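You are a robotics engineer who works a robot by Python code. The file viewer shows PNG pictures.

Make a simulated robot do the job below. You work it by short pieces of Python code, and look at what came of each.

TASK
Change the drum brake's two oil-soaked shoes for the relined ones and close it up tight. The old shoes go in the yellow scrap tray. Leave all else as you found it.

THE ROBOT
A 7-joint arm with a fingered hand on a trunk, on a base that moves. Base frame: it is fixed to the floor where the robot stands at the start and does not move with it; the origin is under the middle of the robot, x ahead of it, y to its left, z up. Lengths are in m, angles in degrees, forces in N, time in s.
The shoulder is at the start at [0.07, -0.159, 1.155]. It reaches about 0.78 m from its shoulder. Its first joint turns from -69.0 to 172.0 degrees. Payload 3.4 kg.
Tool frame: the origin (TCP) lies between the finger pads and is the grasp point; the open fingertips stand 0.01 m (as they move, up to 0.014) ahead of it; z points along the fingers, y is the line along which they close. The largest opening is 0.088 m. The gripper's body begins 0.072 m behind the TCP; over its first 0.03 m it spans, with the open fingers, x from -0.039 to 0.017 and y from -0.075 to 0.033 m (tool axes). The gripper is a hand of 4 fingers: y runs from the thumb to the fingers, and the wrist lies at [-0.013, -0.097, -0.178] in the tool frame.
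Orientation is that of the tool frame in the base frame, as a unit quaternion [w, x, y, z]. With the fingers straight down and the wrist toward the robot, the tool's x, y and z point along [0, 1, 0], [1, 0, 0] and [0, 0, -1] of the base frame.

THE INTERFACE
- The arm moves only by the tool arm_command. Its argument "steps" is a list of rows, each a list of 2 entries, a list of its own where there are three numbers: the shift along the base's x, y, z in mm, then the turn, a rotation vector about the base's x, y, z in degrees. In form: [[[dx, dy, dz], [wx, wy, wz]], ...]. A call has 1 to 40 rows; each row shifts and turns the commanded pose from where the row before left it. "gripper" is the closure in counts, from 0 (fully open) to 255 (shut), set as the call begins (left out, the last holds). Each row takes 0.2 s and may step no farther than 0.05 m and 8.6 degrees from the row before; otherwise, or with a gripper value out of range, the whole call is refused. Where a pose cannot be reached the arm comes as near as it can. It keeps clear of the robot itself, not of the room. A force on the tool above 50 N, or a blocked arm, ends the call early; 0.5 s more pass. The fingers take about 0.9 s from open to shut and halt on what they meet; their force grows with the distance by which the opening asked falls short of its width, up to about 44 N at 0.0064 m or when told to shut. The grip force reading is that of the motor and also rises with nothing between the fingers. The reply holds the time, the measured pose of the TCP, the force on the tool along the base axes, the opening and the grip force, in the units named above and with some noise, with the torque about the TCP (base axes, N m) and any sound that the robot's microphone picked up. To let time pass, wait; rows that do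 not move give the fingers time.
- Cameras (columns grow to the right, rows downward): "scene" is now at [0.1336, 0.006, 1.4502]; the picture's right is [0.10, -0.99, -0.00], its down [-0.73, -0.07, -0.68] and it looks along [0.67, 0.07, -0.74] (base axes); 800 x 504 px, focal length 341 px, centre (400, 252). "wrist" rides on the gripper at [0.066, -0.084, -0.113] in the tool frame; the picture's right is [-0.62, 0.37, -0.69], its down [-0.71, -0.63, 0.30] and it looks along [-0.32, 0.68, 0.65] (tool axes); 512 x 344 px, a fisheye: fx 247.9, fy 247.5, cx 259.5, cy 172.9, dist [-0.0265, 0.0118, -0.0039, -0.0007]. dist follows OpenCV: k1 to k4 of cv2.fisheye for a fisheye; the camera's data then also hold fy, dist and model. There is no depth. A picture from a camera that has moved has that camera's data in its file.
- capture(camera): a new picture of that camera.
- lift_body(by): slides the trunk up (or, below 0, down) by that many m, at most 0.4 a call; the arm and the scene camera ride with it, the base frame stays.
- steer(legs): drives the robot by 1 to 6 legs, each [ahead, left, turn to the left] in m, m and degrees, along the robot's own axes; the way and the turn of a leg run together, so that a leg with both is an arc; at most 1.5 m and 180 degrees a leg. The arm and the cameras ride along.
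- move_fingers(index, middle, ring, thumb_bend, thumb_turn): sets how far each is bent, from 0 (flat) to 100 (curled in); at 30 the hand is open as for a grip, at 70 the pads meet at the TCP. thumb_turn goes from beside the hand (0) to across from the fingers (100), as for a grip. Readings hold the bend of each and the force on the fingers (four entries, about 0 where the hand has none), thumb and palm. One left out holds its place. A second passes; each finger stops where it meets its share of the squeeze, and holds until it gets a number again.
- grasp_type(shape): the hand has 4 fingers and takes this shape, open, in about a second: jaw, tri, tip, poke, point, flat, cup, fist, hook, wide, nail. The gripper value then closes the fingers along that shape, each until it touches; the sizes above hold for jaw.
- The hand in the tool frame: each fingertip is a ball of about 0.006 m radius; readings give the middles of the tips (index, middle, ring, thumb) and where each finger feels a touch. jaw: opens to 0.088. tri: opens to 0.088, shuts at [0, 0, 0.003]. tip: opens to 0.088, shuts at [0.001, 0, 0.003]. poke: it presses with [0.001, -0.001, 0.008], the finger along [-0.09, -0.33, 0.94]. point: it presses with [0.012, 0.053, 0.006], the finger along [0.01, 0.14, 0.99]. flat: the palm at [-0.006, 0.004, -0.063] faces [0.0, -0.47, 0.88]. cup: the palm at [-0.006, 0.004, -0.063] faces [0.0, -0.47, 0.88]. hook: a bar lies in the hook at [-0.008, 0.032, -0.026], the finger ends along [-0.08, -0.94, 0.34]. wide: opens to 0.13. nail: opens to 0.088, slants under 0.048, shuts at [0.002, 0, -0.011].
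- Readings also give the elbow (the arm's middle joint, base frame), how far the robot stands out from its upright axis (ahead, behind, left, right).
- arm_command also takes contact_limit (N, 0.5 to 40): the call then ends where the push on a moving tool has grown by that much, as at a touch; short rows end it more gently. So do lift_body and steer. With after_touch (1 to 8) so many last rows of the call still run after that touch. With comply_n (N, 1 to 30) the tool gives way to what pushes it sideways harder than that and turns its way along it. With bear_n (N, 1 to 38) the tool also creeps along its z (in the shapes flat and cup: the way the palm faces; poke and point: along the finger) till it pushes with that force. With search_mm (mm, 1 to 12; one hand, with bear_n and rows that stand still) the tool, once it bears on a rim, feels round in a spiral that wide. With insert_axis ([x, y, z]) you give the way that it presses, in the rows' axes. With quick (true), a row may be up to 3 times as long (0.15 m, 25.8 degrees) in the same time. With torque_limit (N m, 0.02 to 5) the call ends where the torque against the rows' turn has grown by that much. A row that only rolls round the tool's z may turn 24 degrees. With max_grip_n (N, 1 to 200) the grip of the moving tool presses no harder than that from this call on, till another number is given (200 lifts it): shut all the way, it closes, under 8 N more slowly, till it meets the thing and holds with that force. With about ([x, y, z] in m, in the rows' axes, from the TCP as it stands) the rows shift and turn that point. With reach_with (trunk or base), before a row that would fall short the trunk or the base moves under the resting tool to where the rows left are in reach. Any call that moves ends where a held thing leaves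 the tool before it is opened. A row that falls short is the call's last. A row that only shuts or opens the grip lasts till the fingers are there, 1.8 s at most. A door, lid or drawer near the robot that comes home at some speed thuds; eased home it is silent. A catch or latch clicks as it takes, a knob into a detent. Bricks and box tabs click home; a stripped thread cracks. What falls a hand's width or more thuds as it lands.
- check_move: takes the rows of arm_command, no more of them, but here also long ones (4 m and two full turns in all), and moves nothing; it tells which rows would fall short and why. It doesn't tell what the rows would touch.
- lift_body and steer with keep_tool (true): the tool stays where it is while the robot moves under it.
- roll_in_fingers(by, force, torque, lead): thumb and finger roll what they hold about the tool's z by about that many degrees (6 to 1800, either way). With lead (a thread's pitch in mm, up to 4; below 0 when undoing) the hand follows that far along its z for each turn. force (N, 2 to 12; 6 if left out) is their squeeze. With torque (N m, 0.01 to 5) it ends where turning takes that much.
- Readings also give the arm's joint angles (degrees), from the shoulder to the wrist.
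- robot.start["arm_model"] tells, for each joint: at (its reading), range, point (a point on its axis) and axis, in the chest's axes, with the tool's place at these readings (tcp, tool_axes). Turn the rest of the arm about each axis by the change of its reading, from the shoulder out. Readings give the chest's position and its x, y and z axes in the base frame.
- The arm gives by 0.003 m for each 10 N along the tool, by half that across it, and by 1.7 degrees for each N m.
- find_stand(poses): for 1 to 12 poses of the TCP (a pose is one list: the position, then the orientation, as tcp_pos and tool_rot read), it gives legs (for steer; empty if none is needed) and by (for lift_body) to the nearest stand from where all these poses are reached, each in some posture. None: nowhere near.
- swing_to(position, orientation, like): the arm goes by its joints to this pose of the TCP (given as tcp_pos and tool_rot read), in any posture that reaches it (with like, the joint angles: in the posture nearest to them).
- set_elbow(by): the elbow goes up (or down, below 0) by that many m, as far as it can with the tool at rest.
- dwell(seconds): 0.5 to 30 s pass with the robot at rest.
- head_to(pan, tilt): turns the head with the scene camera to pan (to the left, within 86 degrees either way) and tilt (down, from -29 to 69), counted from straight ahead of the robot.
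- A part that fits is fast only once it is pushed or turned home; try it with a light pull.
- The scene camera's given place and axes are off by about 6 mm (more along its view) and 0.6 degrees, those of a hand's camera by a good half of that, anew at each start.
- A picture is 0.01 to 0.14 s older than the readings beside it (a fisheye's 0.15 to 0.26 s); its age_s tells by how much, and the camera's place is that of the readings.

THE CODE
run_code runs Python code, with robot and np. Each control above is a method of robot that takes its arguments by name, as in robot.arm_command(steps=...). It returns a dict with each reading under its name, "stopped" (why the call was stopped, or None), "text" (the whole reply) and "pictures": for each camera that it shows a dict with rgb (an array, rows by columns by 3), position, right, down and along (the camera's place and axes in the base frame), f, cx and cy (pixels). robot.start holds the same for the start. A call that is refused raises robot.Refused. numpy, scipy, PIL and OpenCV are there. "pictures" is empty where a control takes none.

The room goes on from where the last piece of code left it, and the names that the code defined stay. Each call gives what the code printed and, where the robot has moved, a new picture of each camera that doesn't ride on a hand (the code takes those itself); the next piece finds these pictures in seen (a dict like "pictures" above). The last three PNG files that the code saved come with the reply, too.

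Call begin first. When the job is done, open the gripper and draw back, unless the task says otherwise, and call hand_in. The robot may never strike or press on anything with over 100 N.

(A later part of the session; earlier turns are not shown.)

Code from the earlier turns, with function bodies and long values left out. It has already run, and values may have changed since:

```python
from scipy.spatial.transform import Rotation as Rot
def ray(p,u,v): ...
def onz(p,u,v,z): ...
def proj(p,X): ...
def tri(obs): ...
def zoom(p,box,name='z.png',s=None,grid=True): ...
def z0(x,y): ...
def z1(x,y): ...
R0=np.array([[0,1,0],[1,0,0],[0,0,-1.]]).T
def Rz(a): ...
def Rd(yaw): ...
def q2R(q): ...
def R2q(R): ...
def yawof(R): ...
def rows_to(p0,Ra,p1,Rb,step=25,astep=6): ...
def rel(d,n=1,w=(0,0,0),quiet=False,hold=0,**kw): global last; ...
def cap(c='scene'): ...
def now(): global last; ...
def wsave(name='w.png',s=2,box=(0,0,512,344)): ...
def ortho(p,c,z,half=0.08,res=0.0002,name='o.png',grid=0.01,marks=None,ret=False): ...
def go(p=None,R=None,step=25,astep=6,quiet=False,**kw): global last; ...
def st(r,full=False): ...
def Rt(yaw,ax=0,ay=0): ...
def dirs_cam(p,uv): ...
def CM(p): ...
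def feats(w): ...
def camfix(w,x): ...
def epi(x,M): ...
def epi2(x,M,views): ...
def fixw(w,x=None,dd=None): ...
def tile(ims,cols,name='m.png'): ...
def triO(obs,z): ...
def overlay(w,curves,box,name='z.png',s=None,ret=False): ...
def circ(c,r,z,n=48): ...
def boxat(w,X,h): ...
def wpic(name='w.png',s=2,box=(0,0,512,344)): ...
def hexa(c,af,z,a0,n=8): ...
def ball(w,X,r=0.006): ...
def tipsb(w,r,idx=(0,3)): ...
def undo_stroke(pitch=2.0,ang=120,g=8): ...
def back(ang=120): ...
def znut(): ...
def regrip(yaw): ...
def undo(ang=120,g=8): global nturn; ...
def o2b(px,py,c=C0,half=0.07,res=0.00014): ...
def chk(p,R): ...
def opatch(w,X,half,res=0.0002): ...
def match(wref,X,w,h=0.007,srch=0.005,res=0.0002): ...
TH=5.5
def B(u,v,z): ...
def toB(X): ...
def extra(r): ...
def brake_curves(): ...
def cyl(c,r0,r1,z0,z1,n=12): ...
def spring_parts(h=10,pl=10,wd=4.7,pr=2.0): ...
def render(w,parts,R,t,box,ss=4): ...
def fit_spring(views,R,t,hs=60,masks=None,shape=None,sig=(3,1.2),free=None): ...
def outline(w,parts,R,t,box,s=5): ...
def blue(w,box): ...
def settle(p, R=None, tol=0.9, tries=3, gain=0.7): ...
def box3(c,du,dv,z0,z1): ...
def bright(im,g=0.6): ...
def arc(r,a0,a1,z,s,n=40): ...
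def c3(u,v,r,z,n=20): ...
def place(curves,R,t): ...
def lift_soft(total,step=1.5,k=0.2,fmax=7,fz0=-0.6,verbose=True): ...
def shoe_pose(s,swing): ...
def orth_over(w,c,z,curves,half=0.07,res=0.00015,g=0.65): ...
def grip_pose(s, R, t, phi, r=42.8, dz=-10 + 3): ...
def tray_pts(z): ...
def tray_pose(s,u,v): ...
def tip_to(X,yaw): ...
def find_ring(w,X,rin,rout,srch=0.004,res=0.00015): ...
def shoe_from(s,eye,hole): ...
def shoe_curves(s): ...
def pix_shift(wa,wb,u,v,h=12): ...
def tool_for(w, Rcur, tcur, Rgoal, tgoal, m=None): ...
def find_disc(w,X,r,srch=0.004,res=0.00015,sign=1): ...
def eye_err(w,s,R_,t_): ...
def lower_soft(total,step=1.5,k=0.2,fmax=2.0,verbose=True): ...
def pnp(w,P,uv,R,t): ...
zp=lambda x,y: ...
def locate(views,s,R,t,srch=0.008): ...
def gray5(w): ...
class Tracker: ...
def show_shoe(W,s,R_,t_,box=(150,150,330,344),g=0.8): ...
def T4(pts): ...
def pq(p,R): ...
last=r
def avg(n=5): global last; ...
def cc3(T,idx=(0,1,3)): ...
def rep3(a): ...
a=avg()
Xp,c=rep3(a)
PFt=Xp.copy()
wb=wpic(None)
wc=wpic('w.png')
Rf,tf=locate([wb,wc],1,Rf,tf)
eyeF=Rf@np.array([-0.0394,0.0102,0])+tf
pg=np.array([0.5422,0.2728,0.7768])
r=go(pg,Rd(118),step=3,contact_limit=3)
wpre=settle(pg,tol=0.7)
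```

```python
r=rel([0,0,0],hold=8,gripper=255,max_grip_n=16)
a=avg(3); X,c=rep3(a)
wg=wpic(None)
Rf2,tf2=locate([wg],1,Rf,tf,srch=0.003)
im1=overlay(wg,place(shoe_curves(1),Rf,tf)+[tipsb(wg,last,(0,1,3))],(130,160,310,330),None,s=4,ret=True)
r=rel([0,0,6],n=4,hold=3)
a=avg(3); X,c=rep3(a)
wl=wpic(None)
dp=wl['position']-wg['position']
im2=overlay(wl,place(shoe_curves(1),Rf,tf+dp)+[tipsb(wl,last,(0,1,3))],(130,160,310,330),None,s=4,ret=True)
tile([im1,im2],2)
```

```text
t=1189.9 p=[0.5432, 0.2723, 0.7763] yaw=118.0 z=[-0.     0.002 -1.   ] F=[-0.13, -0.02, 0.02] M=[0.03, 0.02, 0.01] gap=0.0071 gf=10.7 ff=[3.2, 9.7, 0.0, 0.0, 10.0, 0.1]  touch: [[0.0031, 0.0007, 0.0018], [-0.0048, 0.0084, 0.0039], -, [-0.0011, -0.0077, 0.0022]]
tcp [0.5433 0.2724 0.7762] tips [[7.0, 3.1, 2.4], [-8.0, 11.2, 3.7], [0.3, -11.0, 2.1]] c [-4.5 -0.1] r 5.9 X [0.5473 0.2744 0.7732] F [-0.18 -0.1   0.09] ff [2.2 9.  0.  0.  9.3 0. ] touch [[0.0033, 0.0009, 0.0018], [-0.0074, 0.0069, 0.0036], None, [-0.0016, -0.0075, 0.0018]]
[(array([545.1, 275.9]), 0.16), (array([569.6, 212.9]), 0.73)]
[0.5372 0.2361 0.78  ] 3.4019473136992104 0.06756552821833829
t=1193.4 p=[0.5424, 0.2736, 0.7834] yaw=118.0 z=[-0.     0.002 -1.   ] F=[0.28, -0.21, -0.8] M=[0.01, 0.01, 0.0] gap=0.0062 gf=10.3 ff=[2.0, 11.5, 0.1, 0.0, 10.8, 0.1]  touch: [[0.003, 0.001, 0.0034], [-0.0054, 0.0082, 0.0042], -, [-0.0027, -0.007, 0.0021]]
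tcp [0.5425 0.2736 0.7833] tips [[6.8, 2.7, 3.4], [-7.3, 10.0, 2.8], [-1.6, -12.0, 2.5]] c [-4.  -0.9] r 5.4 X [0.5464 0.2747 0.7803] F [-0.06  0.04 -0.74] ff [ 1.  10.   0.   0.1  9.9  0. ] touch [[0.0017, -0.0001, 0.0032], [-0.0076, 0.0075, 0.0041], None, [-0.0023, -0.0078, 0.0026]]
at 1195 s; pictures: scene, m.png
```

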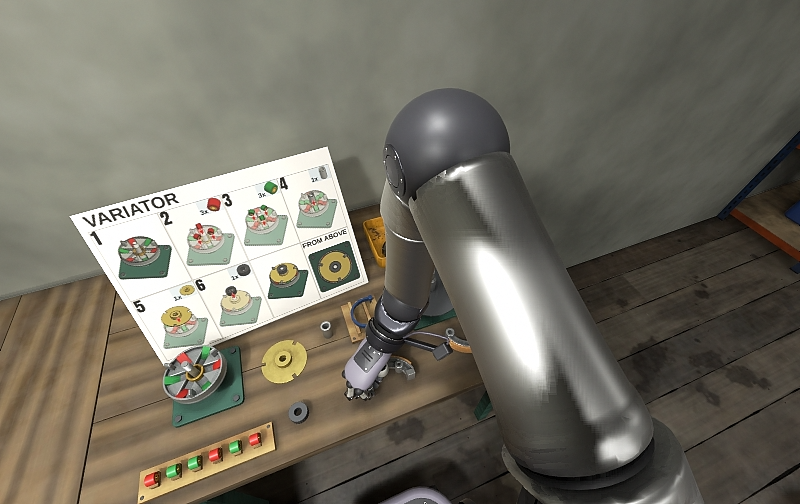

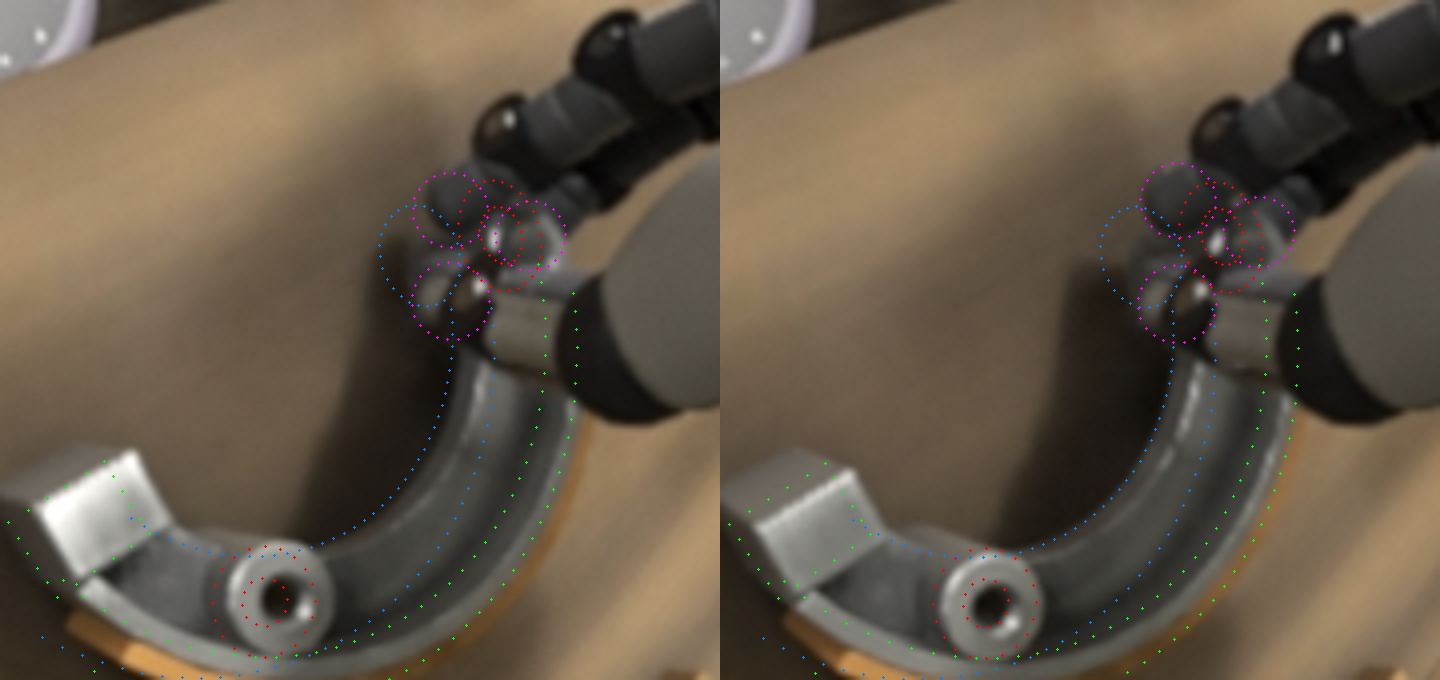

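```python
r=rel([0,0,-6.5],n=4,hold=3)
r=rel([0,0,0],hold=4,gripper=178)
w=wpic(None)
Rf,tf=locate([w],1,Rf2,tf2,srch=0.004)
overlay(w,place(shoe_curves(1),Rf,tf)+[tipsb(w,last,(0,1,3))],(130,160,310,330),'z.png')
print(w['R'].T@(Rf@np.array([-0.0394,0.0102,0])+tf-w['tcp'])*1000)
```

```text
t=1197.0 p=[0.5422, 0.2723, 0.7754] yaw=118.0 z=[ 0.  0. -1.] F=[0.28, -0.13, 0.18] M=[-0.02, 0.01, -0.01] gap=0.0067 gf=11.2 ff=[1.6, 11.8, 0.0, 0.0, 11.5, 0.0]  touch: [[0.0033, 0.001, 0.0039], [-0.006, 0.0077, 0.0031], -, [-0.0025, -0.0078, 0.0018]]
t=1199.0 p=[0.5422, 0.2723, 0.7752] yaw=118.0 z=[ 0.  0. -1.] F=[-0.05, 0.11, 0.11] M=[0.01, 0.0, 0.0] gap=0.027 gf=0.0 ff=[0.0, 0.1, 0.0, 0.1, 0.0, 0.0]  
[(array([547.9, 273.7]), 0.43), (array([570.2, 209.2]), 0.24)]
[0.5386 0.234  0.78  ] 1.1589824244908016 0.06826332333445759
[-5.6386 -1.5327 -4.8   ]
at 1200 s; pictures: scene, z.png
```

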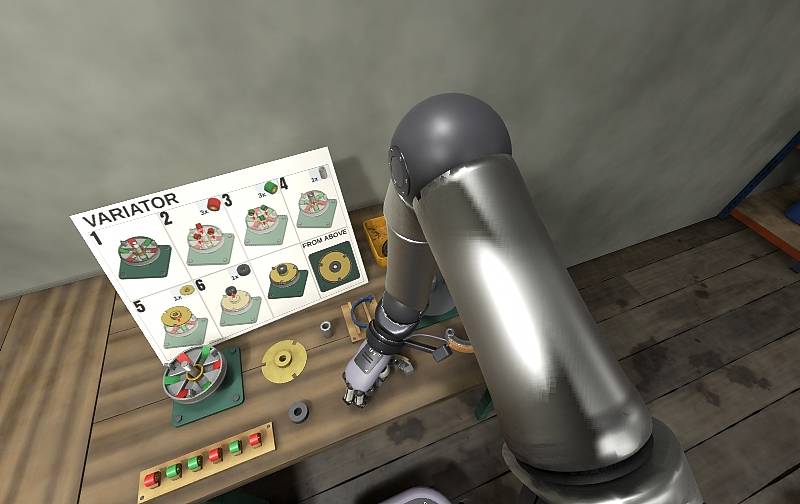

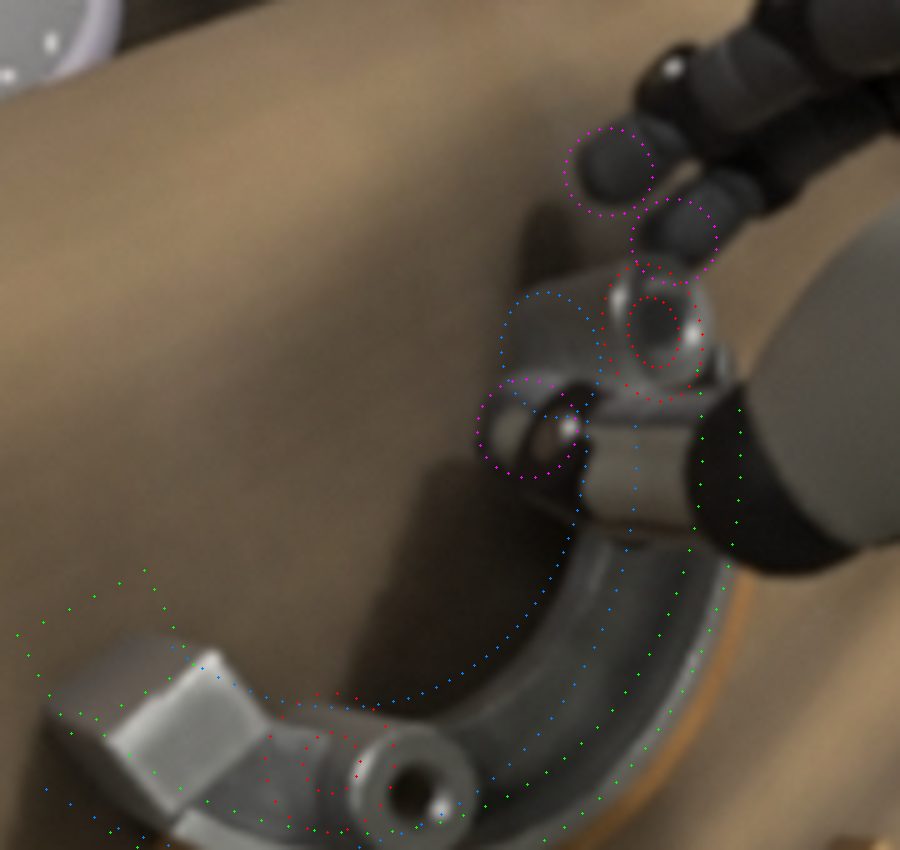

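```python
r=rel([0,0,12],n=4,hold=1)
r=rel([0,0,40],n=3,hold=2)
wb=wpic(None)
Rf,tf,_=shoe_from(1,np.array([0.548,0.273,0.78]),np.array([0.580,0.214,0.78]))
Rf,tf=locate([wb],1,Rf,tf)
eyeF=Rf@np.array([-0.0394,0.0102,0])+tf
yb=yawof(Rf@R0)+180+16; print(eyeF,yb)
r=go(np.array([*eyeF[:2],0.812]),Rd(yb))
wc=wpic(None)
Rf,tf=locate([wb,wc],1,Rf,tf,0.003)
eyeF=Rf@np.array([-0.0394,0.0102,0])+tf; print(eyeF)
im=overlay(wc,place(shoe_curves(1),Rf,tf)+[tipsb(wc,r,(0,1,3))],(100,160,300,330),'z.png')
```

```text
t=1200.7 p=[0.5419, 0.2721, 0.7877] yaw=118.0 z=[ 0.  0. -1.] F=[-0.4, 0.4, -0.5] M=[0.02, -0.01, 0.02] gap=0.027 gf=0.0 ff=[0.0, 0.0, 0.0, 0.1, 0.0, 0.0]  
t=1201.9 p=[0.5416, 0.2727, 0.8282] yaw=118.0 z=[ 0.  0. -1.] F=[-0.64, 0.3, 0.15] M=[0.03, 0.0, 0.01] gap=0.027 gf=0.0 ff=[0.1, 0.0, 0.1, 0.0, 0.0, 0.0]  
[(array([546.7, 275.8]), 0.81), (array([576.8, 215.4]), 0.72)]
[0.5425 0.2355 0.78  ] 8.643714077481192 0.06748758281901411
[0.5466 0.276  0.78  ] 114.64371407748119
t=1203.7 p=[0.5459, 0.2761, 0.8118] yaw=114.7 z=[ 0.  0. -1.] F=[0.0, 0.1, -0.2] M=[0.04, 0.01, -0.05] gap=0.027 gf=0.1 ff=[0.0, 0.0, 0.0, 0.0, 0.0, 0.1]  
[(array([546.8, 275.8]), 0.81), (array([545.6, 276.7]), 0.53), (array([576.8, 215.3]), 0.72), (array([576.5, 216.5]), 0.72)]
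[0.5422 0.2359 0.78  ] 8.927395146897169 0.06762607520423401
[0.5461 0.2764 0.78  ]
at 1204 s; pictures: scene, z.png
```

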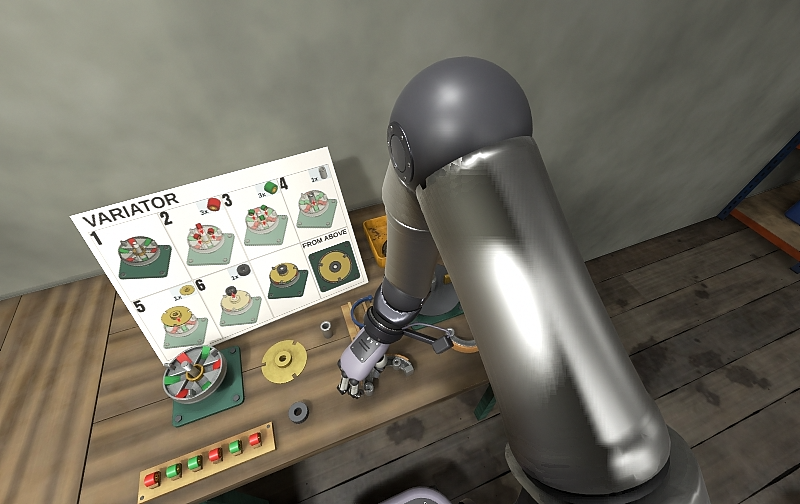

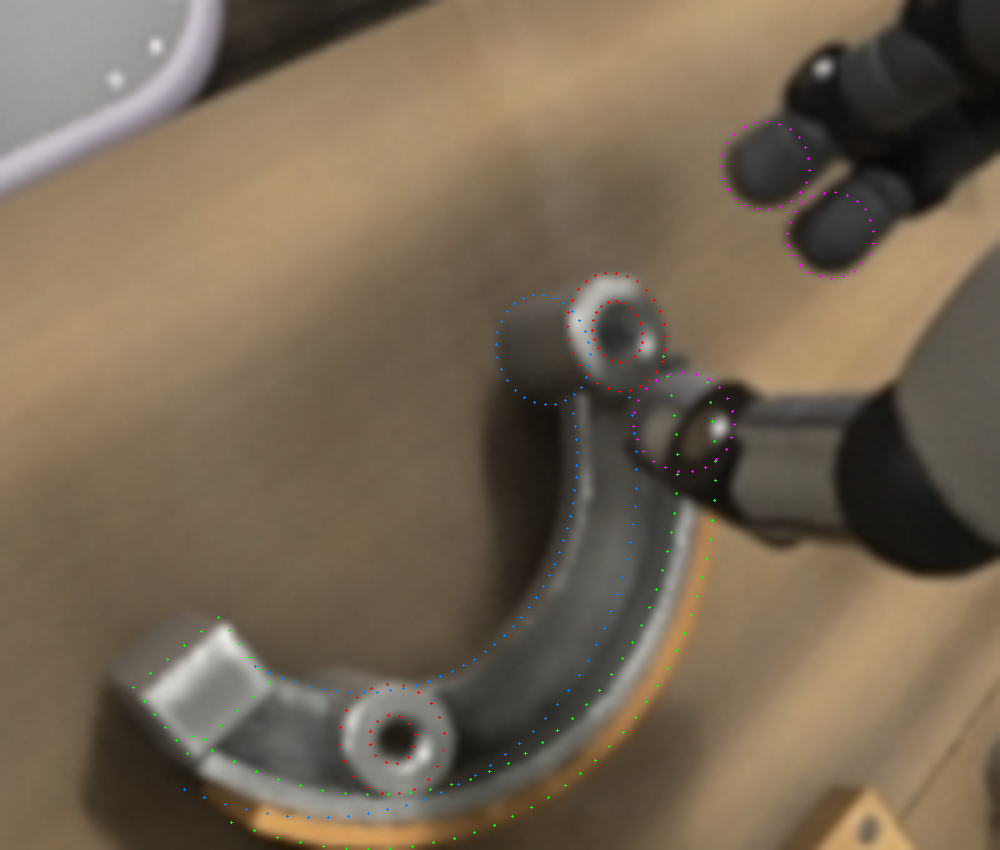

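```python
pg=np.array([0.5461,0.2763,0.7775])
r=go(pg+[0,0,0.010],Rd(114.5),step=8)
r=go(pg,Rd(114.5),step=3,contact_limit=3)
wpre=settle(pg,tol=0.7)
ims=[overlay(wpre,place(shoe_curves(1),Rf,tf)+[tipsb(wpre,last,(0,1,3))],(130,160,310,330),None,s=4,ret=True)]
for g in (205,216,227):
    r=rel([0,0,0],hold=4,gripper=g,max_grip_n=18,quiet=True)
    a=avg(2); X,c=rep3(a); print(g,last['finger_gap'],last['grasp_force'],last['bend'])
wg=wpic(None)
ims.append(overlay(wg,place(shoe_curves(1),Rf,tf)+[tipsb(wg,last,(0,1,3))],(130,160,310,330),None,s=4,ret=True))
tile(ims,2)
```

```text
t=1205.9 p=[0.5475, 0.2758, 0.7884] yaw=114.6 z=[ 0.002  0.    -1.   ] F=[0.8, -0.3, -0.3] M=[0.03, 0.01, -0.02] gap=0.027 gf=0.1 ff=[0.0, 0.0, 0.0, 0.1, 0.1, 0.1]  
t=1207.6 p=[0.5463, 0.2763, 0.7768] yaw=114.6 z=[ 0.002  0.    -1.   ] F=[-0.6, -0.4, 0.3] M=[0.01, 0.02, -0.02] gap=0.027 gf=0.0 ff=[0.0, 0.0, 0.1, 0.0, 0.0, 0.1]  
settled, err [ 0.6  0.2 -0.1] yaw 114.6
Traceback (most recent call last):
  File "code118", line 8, in <module>
    a=avg(2); X,c=rep3(a); print(g,last['finger_gap'],last['grasp_force'],last['bend'])
                  ~~~~^^^
  File "code112", line 11, in rep3
    print('tcp',a['p'].round(4),'tips',(a['T'][[0,1,3]]*1000).round(1).tolist(),'c',(c*1000).round(1),'r',round(rad*1000-6,1),'X',X.round(4),'F',a['F'].round(2),'ff',a['ff'].round(1),'touch',a['r']['touch'])
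                                                                                                                                                                                               ~~~~~~^^^^^^^^^
KeyError: 'touch'
at 1211 s; pictures: scene
```

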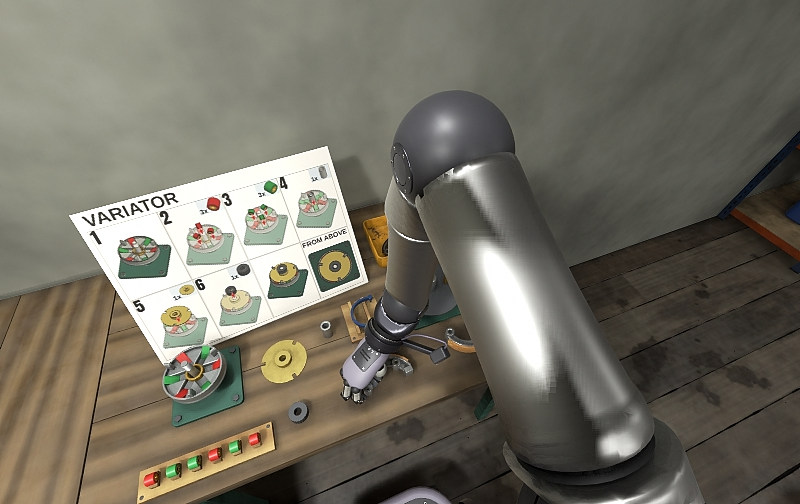

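```python
def rep3(a):
    c,rad=cc3(a['T']); X=a['p']+a['R']@np.array([*c,0.003])
    print('tcp',a['p'].round(4),'tips',(a['T'][[0,1,3]]*1000).round(1).tolist(),'c',(c*1000).round(1),'r',round(rad*1000-6,1),'X',X.round(4),'F',a['F'].round(2),'ff',a['ff'].round(1),'touch',a['r'].get('touch'))
    return X,c
rep3(a)
for g in (216,227):
    r=rel([0,0,0],hold=4,gripper=g,max_grip_n=18,quiet=True)
    a=avg(2); X,c=rep3(a); print(g,last['finger_gap'],last['grasp_force'],last['bend'])
wg=wpic(None)
ims.append(overlay(wg,place(shoe_curves(1),Rf,tf)+[tipsb(wg,last,(0,1,3))],(130,160,310,330),None,s=4,ret=True))
tile(ims,2)
```

```text
tcp [0.5463 0.2763 0.7768] tips [[6.7, 13.1, 1.9], [-6.9, 14.7, 3.1], [0.1, -14.3, 3.4]] c [-1.7  0.6] r 9.0 X [0.5476 0.2776 0.7738] F [ 0.06 -0.12  0.12] ff [0.  0.  0.  0.  0.2 0. ] touch None
tcp [0.5462 0.2763 0.7768] tips [[7.2, 10.8, 3.4], [-6.7, 12.8, 2.8], [0.1, -11.1, 2.3]] c [-1.2  1.4] r 6.6 X [0.5467 0.2781 0.7738] F [ 0.   -0.09 -0.03] ff [0.6 2.2 0.1 0.1 2.2 0. ] touch [[0.0029, 0.008, 0.0033], [-0.0043, 0.0087, 0.0034], None, [-0.0023, -0.0059, 0.0021]]
216 0.0138 4.0 [66.0, 64.0, 100.0, 64.0, 100.0]
tcp [0.5463 0.2763 0.7768] tips [[6.7, 7.9, 2.6], [-6.4, 13.4, 3.1], [0.3, -8.9, 2.4]] c [-3.4  2.1] r 5.6 X [0.5485 0.2796 0.7739] F [-0.03  0.04 -0.03] ff [2.  8.7 0.  0.  8.6 0. ] touch [[0.0032, 0.0073, 0.0037], [-0.0059, 0.0101, 0.0027], None, [-0.0014, -0.0057, 0.0024]]
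227 0.0101 7.5 [68.0, 63.0, 100.0, 66.0, 100.0]
at 1217 s; pictures: scene, m.png
```

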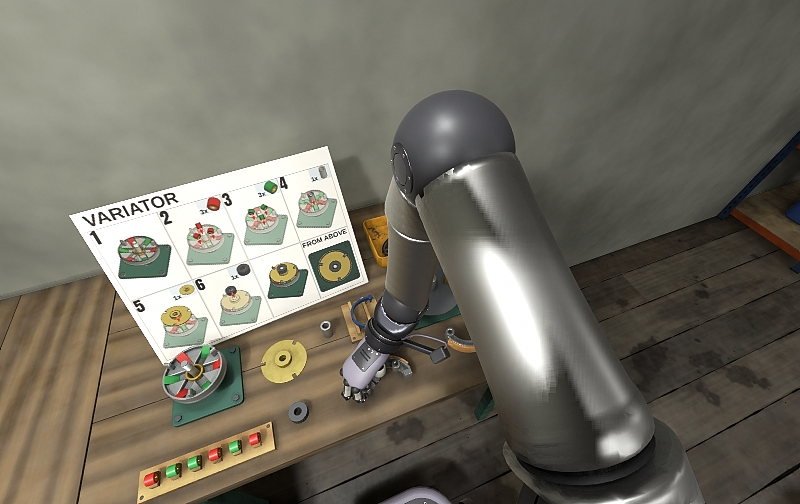

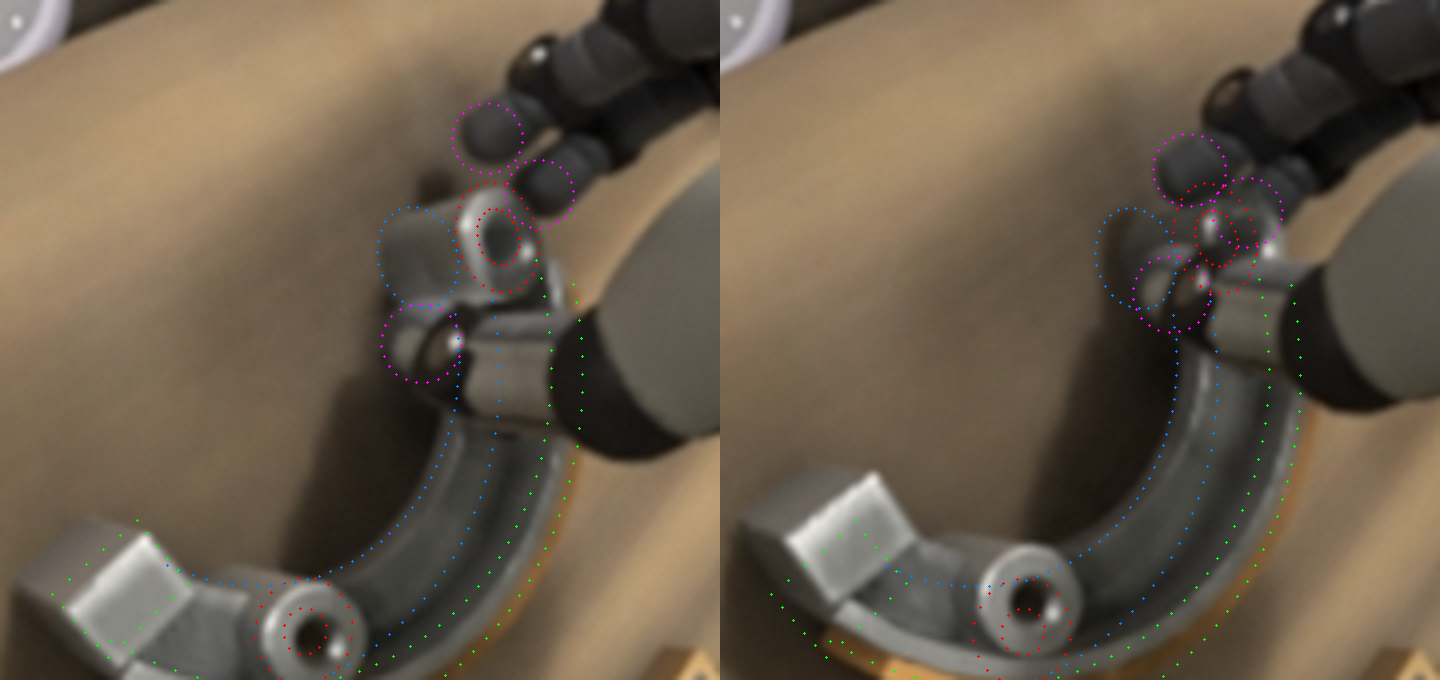

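```python
r=rel([0,0,0],hold=4,gripper=196,quiet=True); print(r['bend'],r['fingertips'],r['finger forces'])
w=wpic(None)
Rf,tf=locate([w],1,Rz(-6)@Rf,eyeF+[0.002,0.003,0]-Rz(-6)@Rf@np.array([-0.0394,0.0102,0]),0.004)
eyeF=Rf@np.array([-0.0394,0.0102,0])+tf
print(w['R'].T@(eyeF-w['tcp'])*1000)
overlay(w,place(shoe_curves(1),Rf,tf)+[tipsb(w,last,(0,1,3))],(130,160,310,330),'z.png')
```

```text
[61.0, 61.0, 95.0, 61.0, 100.0] [[0.0068, 0.0161, 0.0031], [-0.0061, 0.0155, 0.004], [-0.0219, -0.0063, -0.0471], [-0.0001, -0.0176, 0.0026]] [0.1, 0.1, 0.0, 0.0, 0.0, 0.1]
[(array([549.8, 279.2]), 0.41), (array([574.4, 218.7]), 0.73)]
[0.5421 0.2404 0.78  ] 4.228652899455426 0.06533209071920601
[-4.4963  2.48   -3.1923]
at 1219 s; pictures: scene, z.png
```

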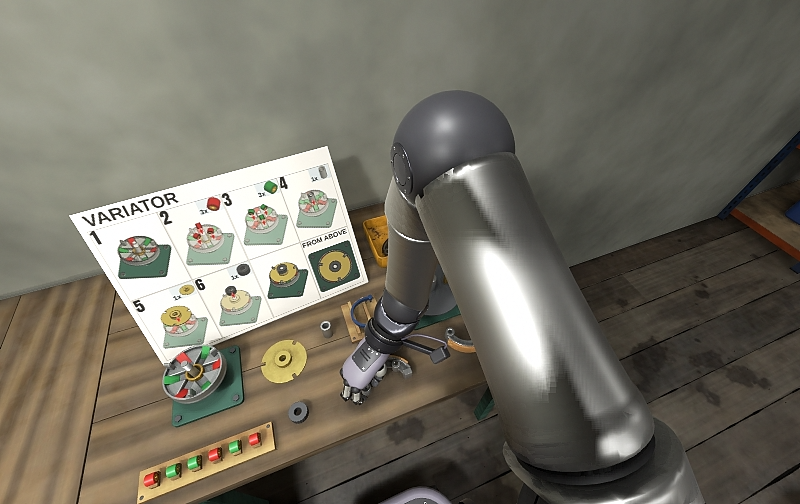

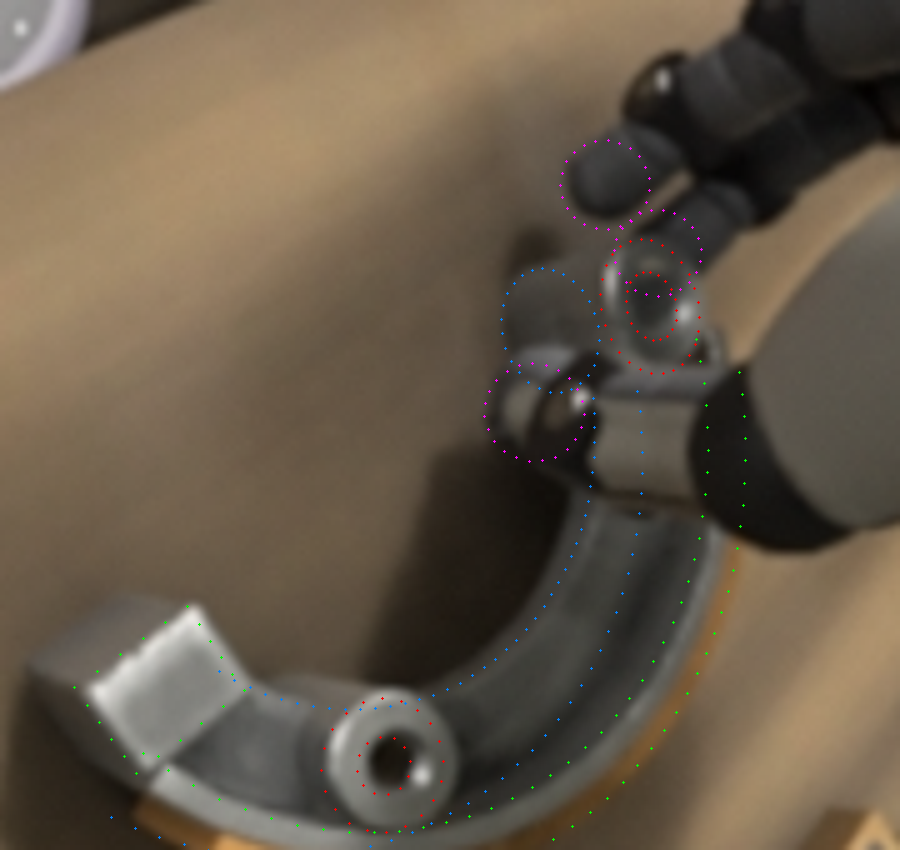

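```python
p0,Ra=now()
pg=p0+Ra@np.array([-0.0035,0.002,0]); pg[2]=0.7775
r=go(pg,Rd(112.5),step=2)
r=robot.move_fingers(index=65,middle=65); last=r; a=avg(2); rep3(a); print(last['bend'])
r=robot.move_fingers(thumb_bend=72); last=r; a=avg(3); rep3(a); print(last['bend'],last['grasp_force'])
wg=wpic(None)
overlay(wg,place(shoe_curves(1),Rf,tf)+[tipsb(wg,last,(0,1,3))],(130,160,310,330),'z.png')
```

```text
t=1221.2 p=[0.5479, 0.2802, 0.7795] yaw=112.4 z=[-0.001 -0.004 -1.   ] F=[0.0, -0.1, -0.1] M=[0.0, 0.01, -0.04] gap=0.0205 gf=0.0 ff=[0.0, 0.1, 0.0, 0.0, 0.0, 0.0]  
tcp [0.5477 0.2802 0.7796] tips [[4.5, 12.3, 3.3], [-9.1, 11.0, 2.8], [-0.1, -17.6, 2.6]] c [-1.  -2.2] r 9.5 X [0.5494 0.2786 0.7766] F [-0.05 -0.08  0.19] ff [0.  0.  0.  0.  0.1 0. ] touch None
[65.0, 65.0, 95.0, 61.0, 100.0]
tcp [0.5482 0.2802 0.7797] tips [[4.4, 14.9, 4.1], [-8.8, 13.8, 4.1], [1.2, -6.5, 3.3]] c [-1.4  4.8] r 5.6 X [0.5477 0.2852 0.7767] F [-0.91  0.88  2.83] ff [ 6.9  9.   0.   0.  12.7  0.1] touch [[0.0025, 0.0116, 0.0035], [-0.0066, 0.012, 0.0035], None, [0.0, -0.0039, 0.0031]]
[60.0, 62.0, 95.0, 71.0, 100.0] 14.2
at 1227 s; pictures: scene, z.png
```

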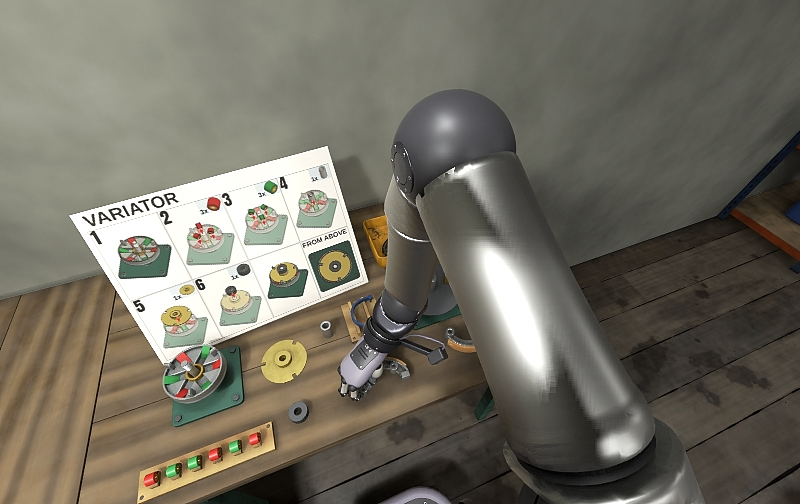

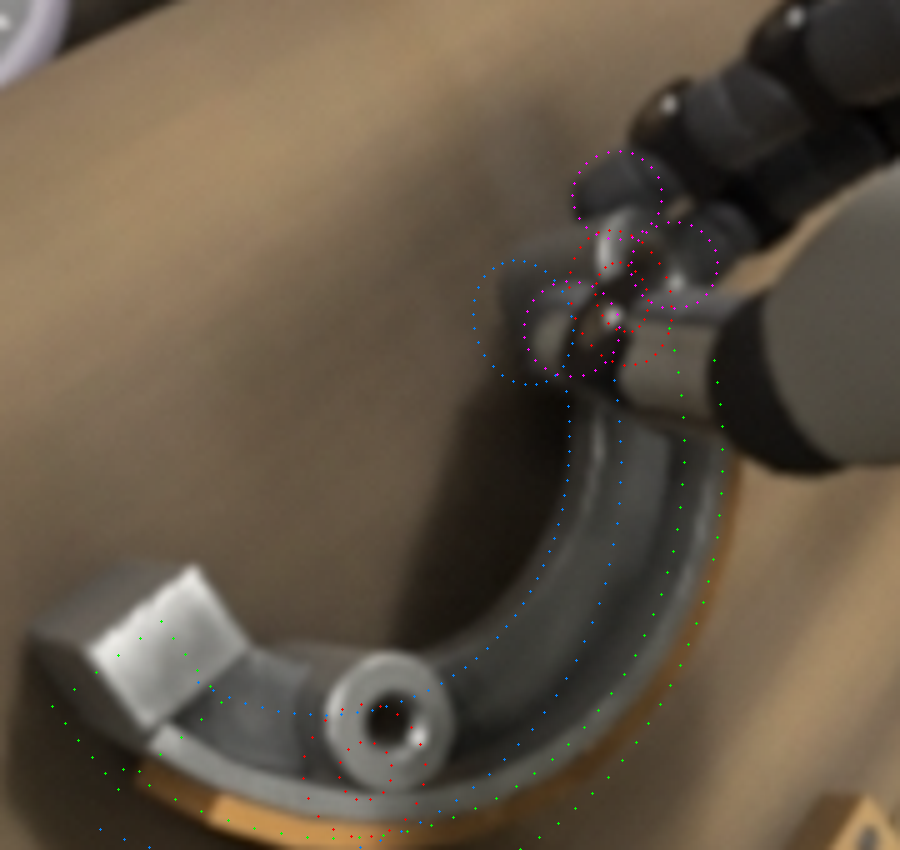

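```python
hole,q=find_ring(wg,np.array([0.574,0.2235,0.78]),0.0033,0.0073,0.005); print(hole,q)
eye=np.array([0.5477,0.2852,0.78]); print(np.linalg.norm(hole-eye))
Rg,tg,ag=shoe_from(1,eye,hole); print(ag)
im1=overlay(wg,place(shoe_curves(1),Rg,tg)+[tipsb(wg,last,(0,1,3))],(130,160,310,330),None,s=4,ret=True)
r=rel([0,0,8],n=5,hold=3)
a=avg(3); X,c=rep3(a)
wl=wpic(None)
dp=wl['position']-wg['position']
im2=overlay(wl,place(shoe_curves(1),Rg,tg+dp)+[tipsb(wl,last,(0,1,3))],(130,160,310,330),None,s=4,ret=True)
tile([im1,im2],2)
```

```text
[0.5717 0.223  0.78  ] 0.7664924263954163
0.06668396546397042
3.249683977395989
t=1228.6 p=[0.5499, 0.2806, 0.7861] yaw=112.4 z=[-0.004 -0.003 -1.   ] F=[-0.03, -0.3, -0.8] M=[0.03, -0.01, 0.01] gap=0.0068 gf=13.4 ff=[6.5, 8.4, 0.0, 0.0, 12.4, 0.0]  touch: [[0.0041, 0.0123, 0.0055], [-0.0071, 0.0123, 0.0042], -, [-0.0011, -0.0035, 0.0029]]
tcp [0.5499 0.2806 0.7861] tips [[4.4, 14.9, 4.1], [-8.8, 13.8, 4.1], [-0.2, -6.6, 2.9]] c [-1.4  4.9] r 5.6 X [0.5493 0.2857 0.7831] F [-0.05  0.25 -0.91] ff [ 6.5  8.4  0.   0.1 12.4  0. ] touch [[0.0033, 0.0126, 0.0046], [-0.0069, 0.0113, 0.004], None, [-0.0008, -0.0035, 0.0036]]
at 1231 s; pictures: scene, m.png
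```

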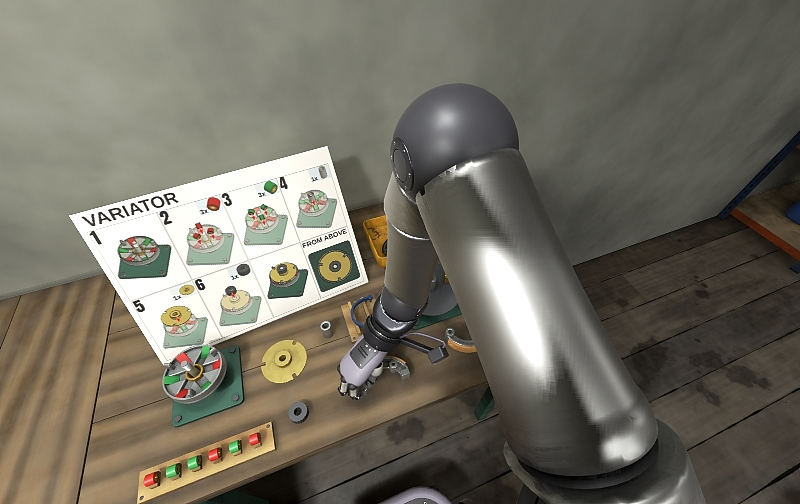

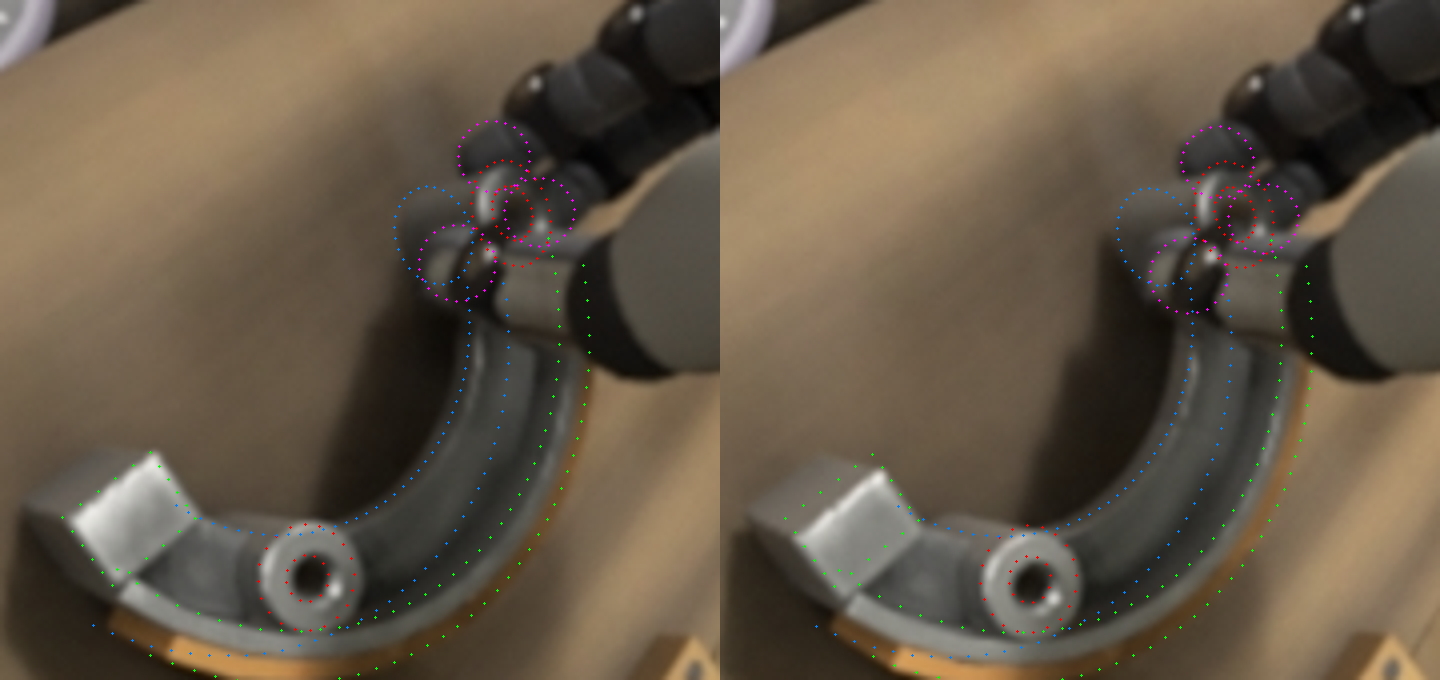

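```python
feats=[(257,213,0,6),(207.5,304,0,12),(168,275,0,5),(148,290,0,5),(160,305,0,5),(178,290,0,5),(172,320,-1,5)]
TK=Tracker(wg,Rg,tg,feats,gpt=(-0.0394,0.0102,-0.004),sig=(0.7,0.7,0.4))
Rc,tc=TK.track(wl)
r=rel([0,0,20],n=3,hold=2)
wl=wpic(None); Rc,tc=TK.track(wl)
print(yawof(Rc@R0)+90)
show_shoe(wl,1,Rc,tc,box=(130,160,310,330))
```

```text
shift [ 0.5  0.1 -0.2 -2.4  0.   1.2] ncc [0.97 0.98 0.98 0.98 0.98 0.94 0.99] res [0.1 0.1 0.2 0.2 0.  0.1 0.1] up [0.044 0.004 0.999]
t=1231.7 p=[0.5483, 0.2802, 0.8066] yaw=112.4 z=[-0.004 -0.003 -1.   ] F=[0.23, -0.27, -0.67] M=[0.01, 0.0, 0.02] gap=0.0068 gf=13.7 ff=[6.4, 8.3, 0.0, 0.0, 12.4, 0.1]  touch: [[0.0029, 0.0116, 0.0046], [-0.0064, 0.0131, 0.0044], -, [-0.0013, -0.0032, 0.0036]]
shift [ 0.5 -0.1 -0.  -2.6  0.3  1.5] ncc [0.96 0.97 0.96 0.97 0.96 0.89 0.97] res [0.  0.4 0.2 0.3 0.1 0.2 0.2] up [ 0.047 -0.001  0.999]
4.841014714966448
at 1232 s; pictures: scene, z.png
```

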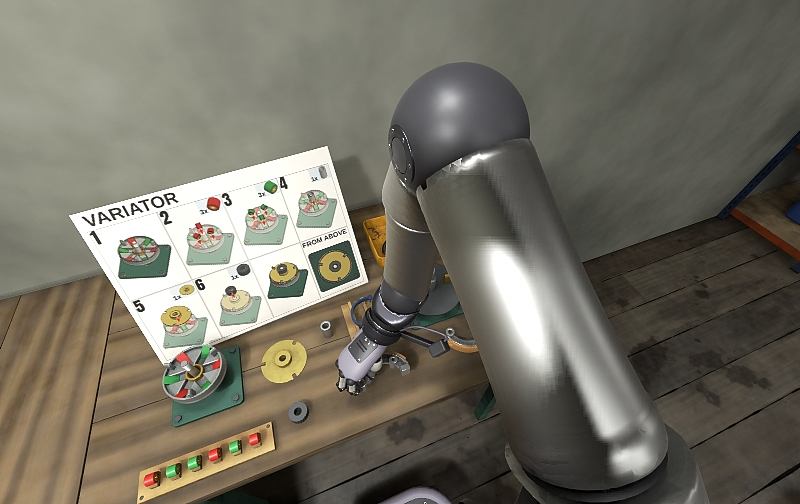

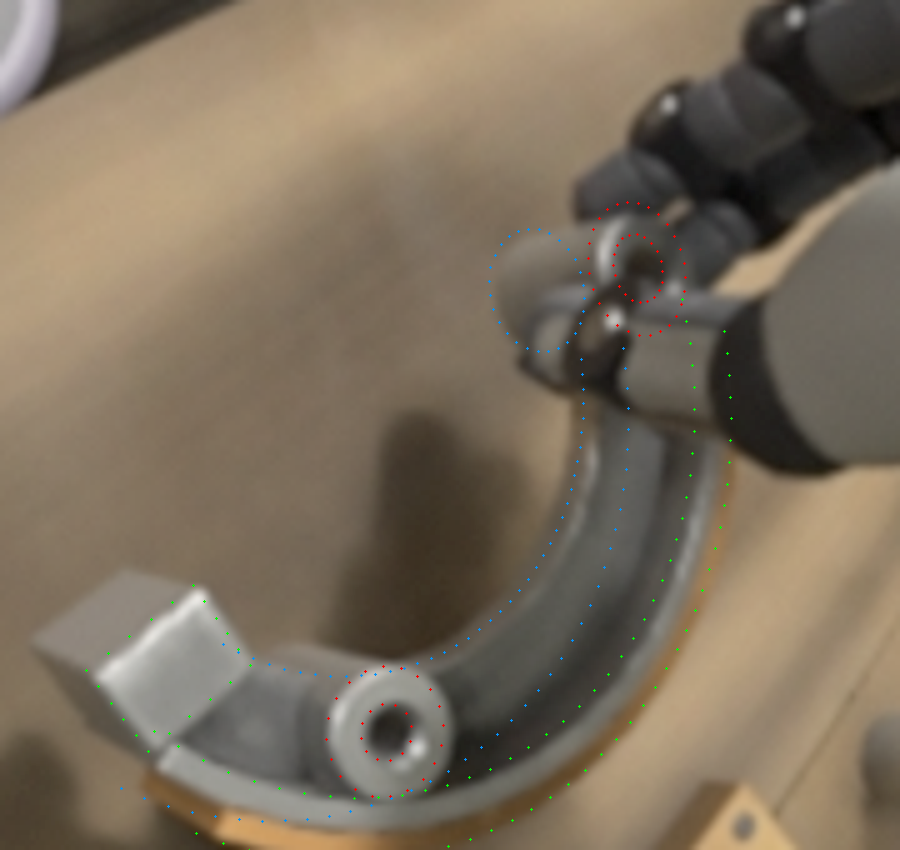

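```python
r=rel([0,0,105],n=7,hold=1)
Rgoal=Rz(TH-90+8)
w=wpic(None); Rc,tc=TK.track(w)
Rtool=Rgoal@Rc.T@w['R']
cT=np.array([-0.0014,0.0049,0.0037])
def tcp_for(P,zb): return np.array([P[0],P[1],zb+0.0165])-Rtool@cT   # zb: bottom of the boss
print(yawof(Rtool),Rtool[:,2],tcp_for(PFt,0.89))
r=go(tcp_for(PFt,0.892),Rtool,step=15,astep=3)
w=wpic(None); Rc,tc=TK.track(w)
r=go(tcp_for(PFt,0.835),Rtool,step=8,astep=3)
w=wpic('w.png'); Rc,tc=TK.track(w)
a=avg(3); rep3(a)
show_shoe(w,1,Rc,tc,box=(130,160,310,330))
```

```text
t=1234.1 p=[0.548, 0.2796, 0.9104] yaw=112.4 z=[-0.002 -0.002 -1.   ] F=[-1.2, 0.6, -0.6] M=[0.03, 0.04, 0.0] gap=0.0067 gf=13.3 ff=[6.4, 8.4, 0.0, 0.1, 12.4, 0.1]  touch: [[0.0023, 0.0117, 0.0047], [-0.0069, 0.0119, 0.0035], -, [-0.0008, -0.0034, 0.0035]]
shift [ 0.7  0.2 -0.4 -2.9 -0.3  1.5] ncc [0.9  0.92 0.87 0.97 0.92 0.67 0.76] res [0.1 0.1 0.5 0.2 0.1 0.9 0.9] up [0.052 0.012 0.998]
121.13498272727668 [ 0.0466  0.0166 -0.9987] [0.7122 0.142  0.9102]
t=1239.1 p=[0.7132, 0.1423, 0.9104] yaw=121.0 z=[ 0.044  0.014 -0.999] F=[-0.2, 0.0, -0.9] M=[-0.01, 0.02, 0.0] gap=0.0066 gf=13.0 ff=[6.3, 8.2, 0.0, 0.0, 12.4, 0.0]  touch: [[0.0035, 0.0114, 0.0058], [-0.008, 0.0118, 0.0041], -, [-0.0008, -0.0031, 0.0033]]
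shift [ 0.4 -0.4 -0.1 -4.1  1.   2.3] ncc [0.88 0.87 0.97 0.97 0.96 0.74 0.86] res [0.1 1.2 0.7 0.5 0.  2.9 0.4] up [ 0.027 -0.018  0.999]
t=1242.3 p=[0.7124, 0.1416, 0.8544] yaw=121.4 z=[ 0.05   0.014 -0.999] F=[-0.3, 0.3, -1.1] M=[0.03, 0.01, -0.01] gap=0.0066 gf=13.0 ff=[6.2, 8.2, 0.0, 0.1, 12.4, 0.1]  touch: [[0.0026, 0.0107, 0.0052], [-0.0077, 0.0105, 0.0039], -, [-0.0011, -0.0029, 0.0026]]
shift [ 0.5 -0.2 -0.1 -4.4  0.6  2. ] ncc [0.87 0.86 0.97 0.96 0.97 0.83 0.96] res [0.1 0.7 0.4 0.4 0.1 0.3 0.3] up [ 0.026 -0.008  1.   ]
tcp [0.7123 0.1414 0.8543] tips [[4.4, 14.9, 4.1], [-8.8, 13.8, 4.1], [-0.2, -6.6, 2.9]] c [-1.4  4.9] r 5.6 X [0.7111 0.1464 0.8513] F [ 0.06 -0.14 -0.87] ff [ 6.2  8.2  0.   0.  12.4  0. ] touch [[0.0033, 0.0109, 0.0044], [-0.0073, 0.0126, 0.0031], None, [-0.0007, -0.0032, 0.0033]]
at 1244 s; pictures: scene, w.png, z.png
```

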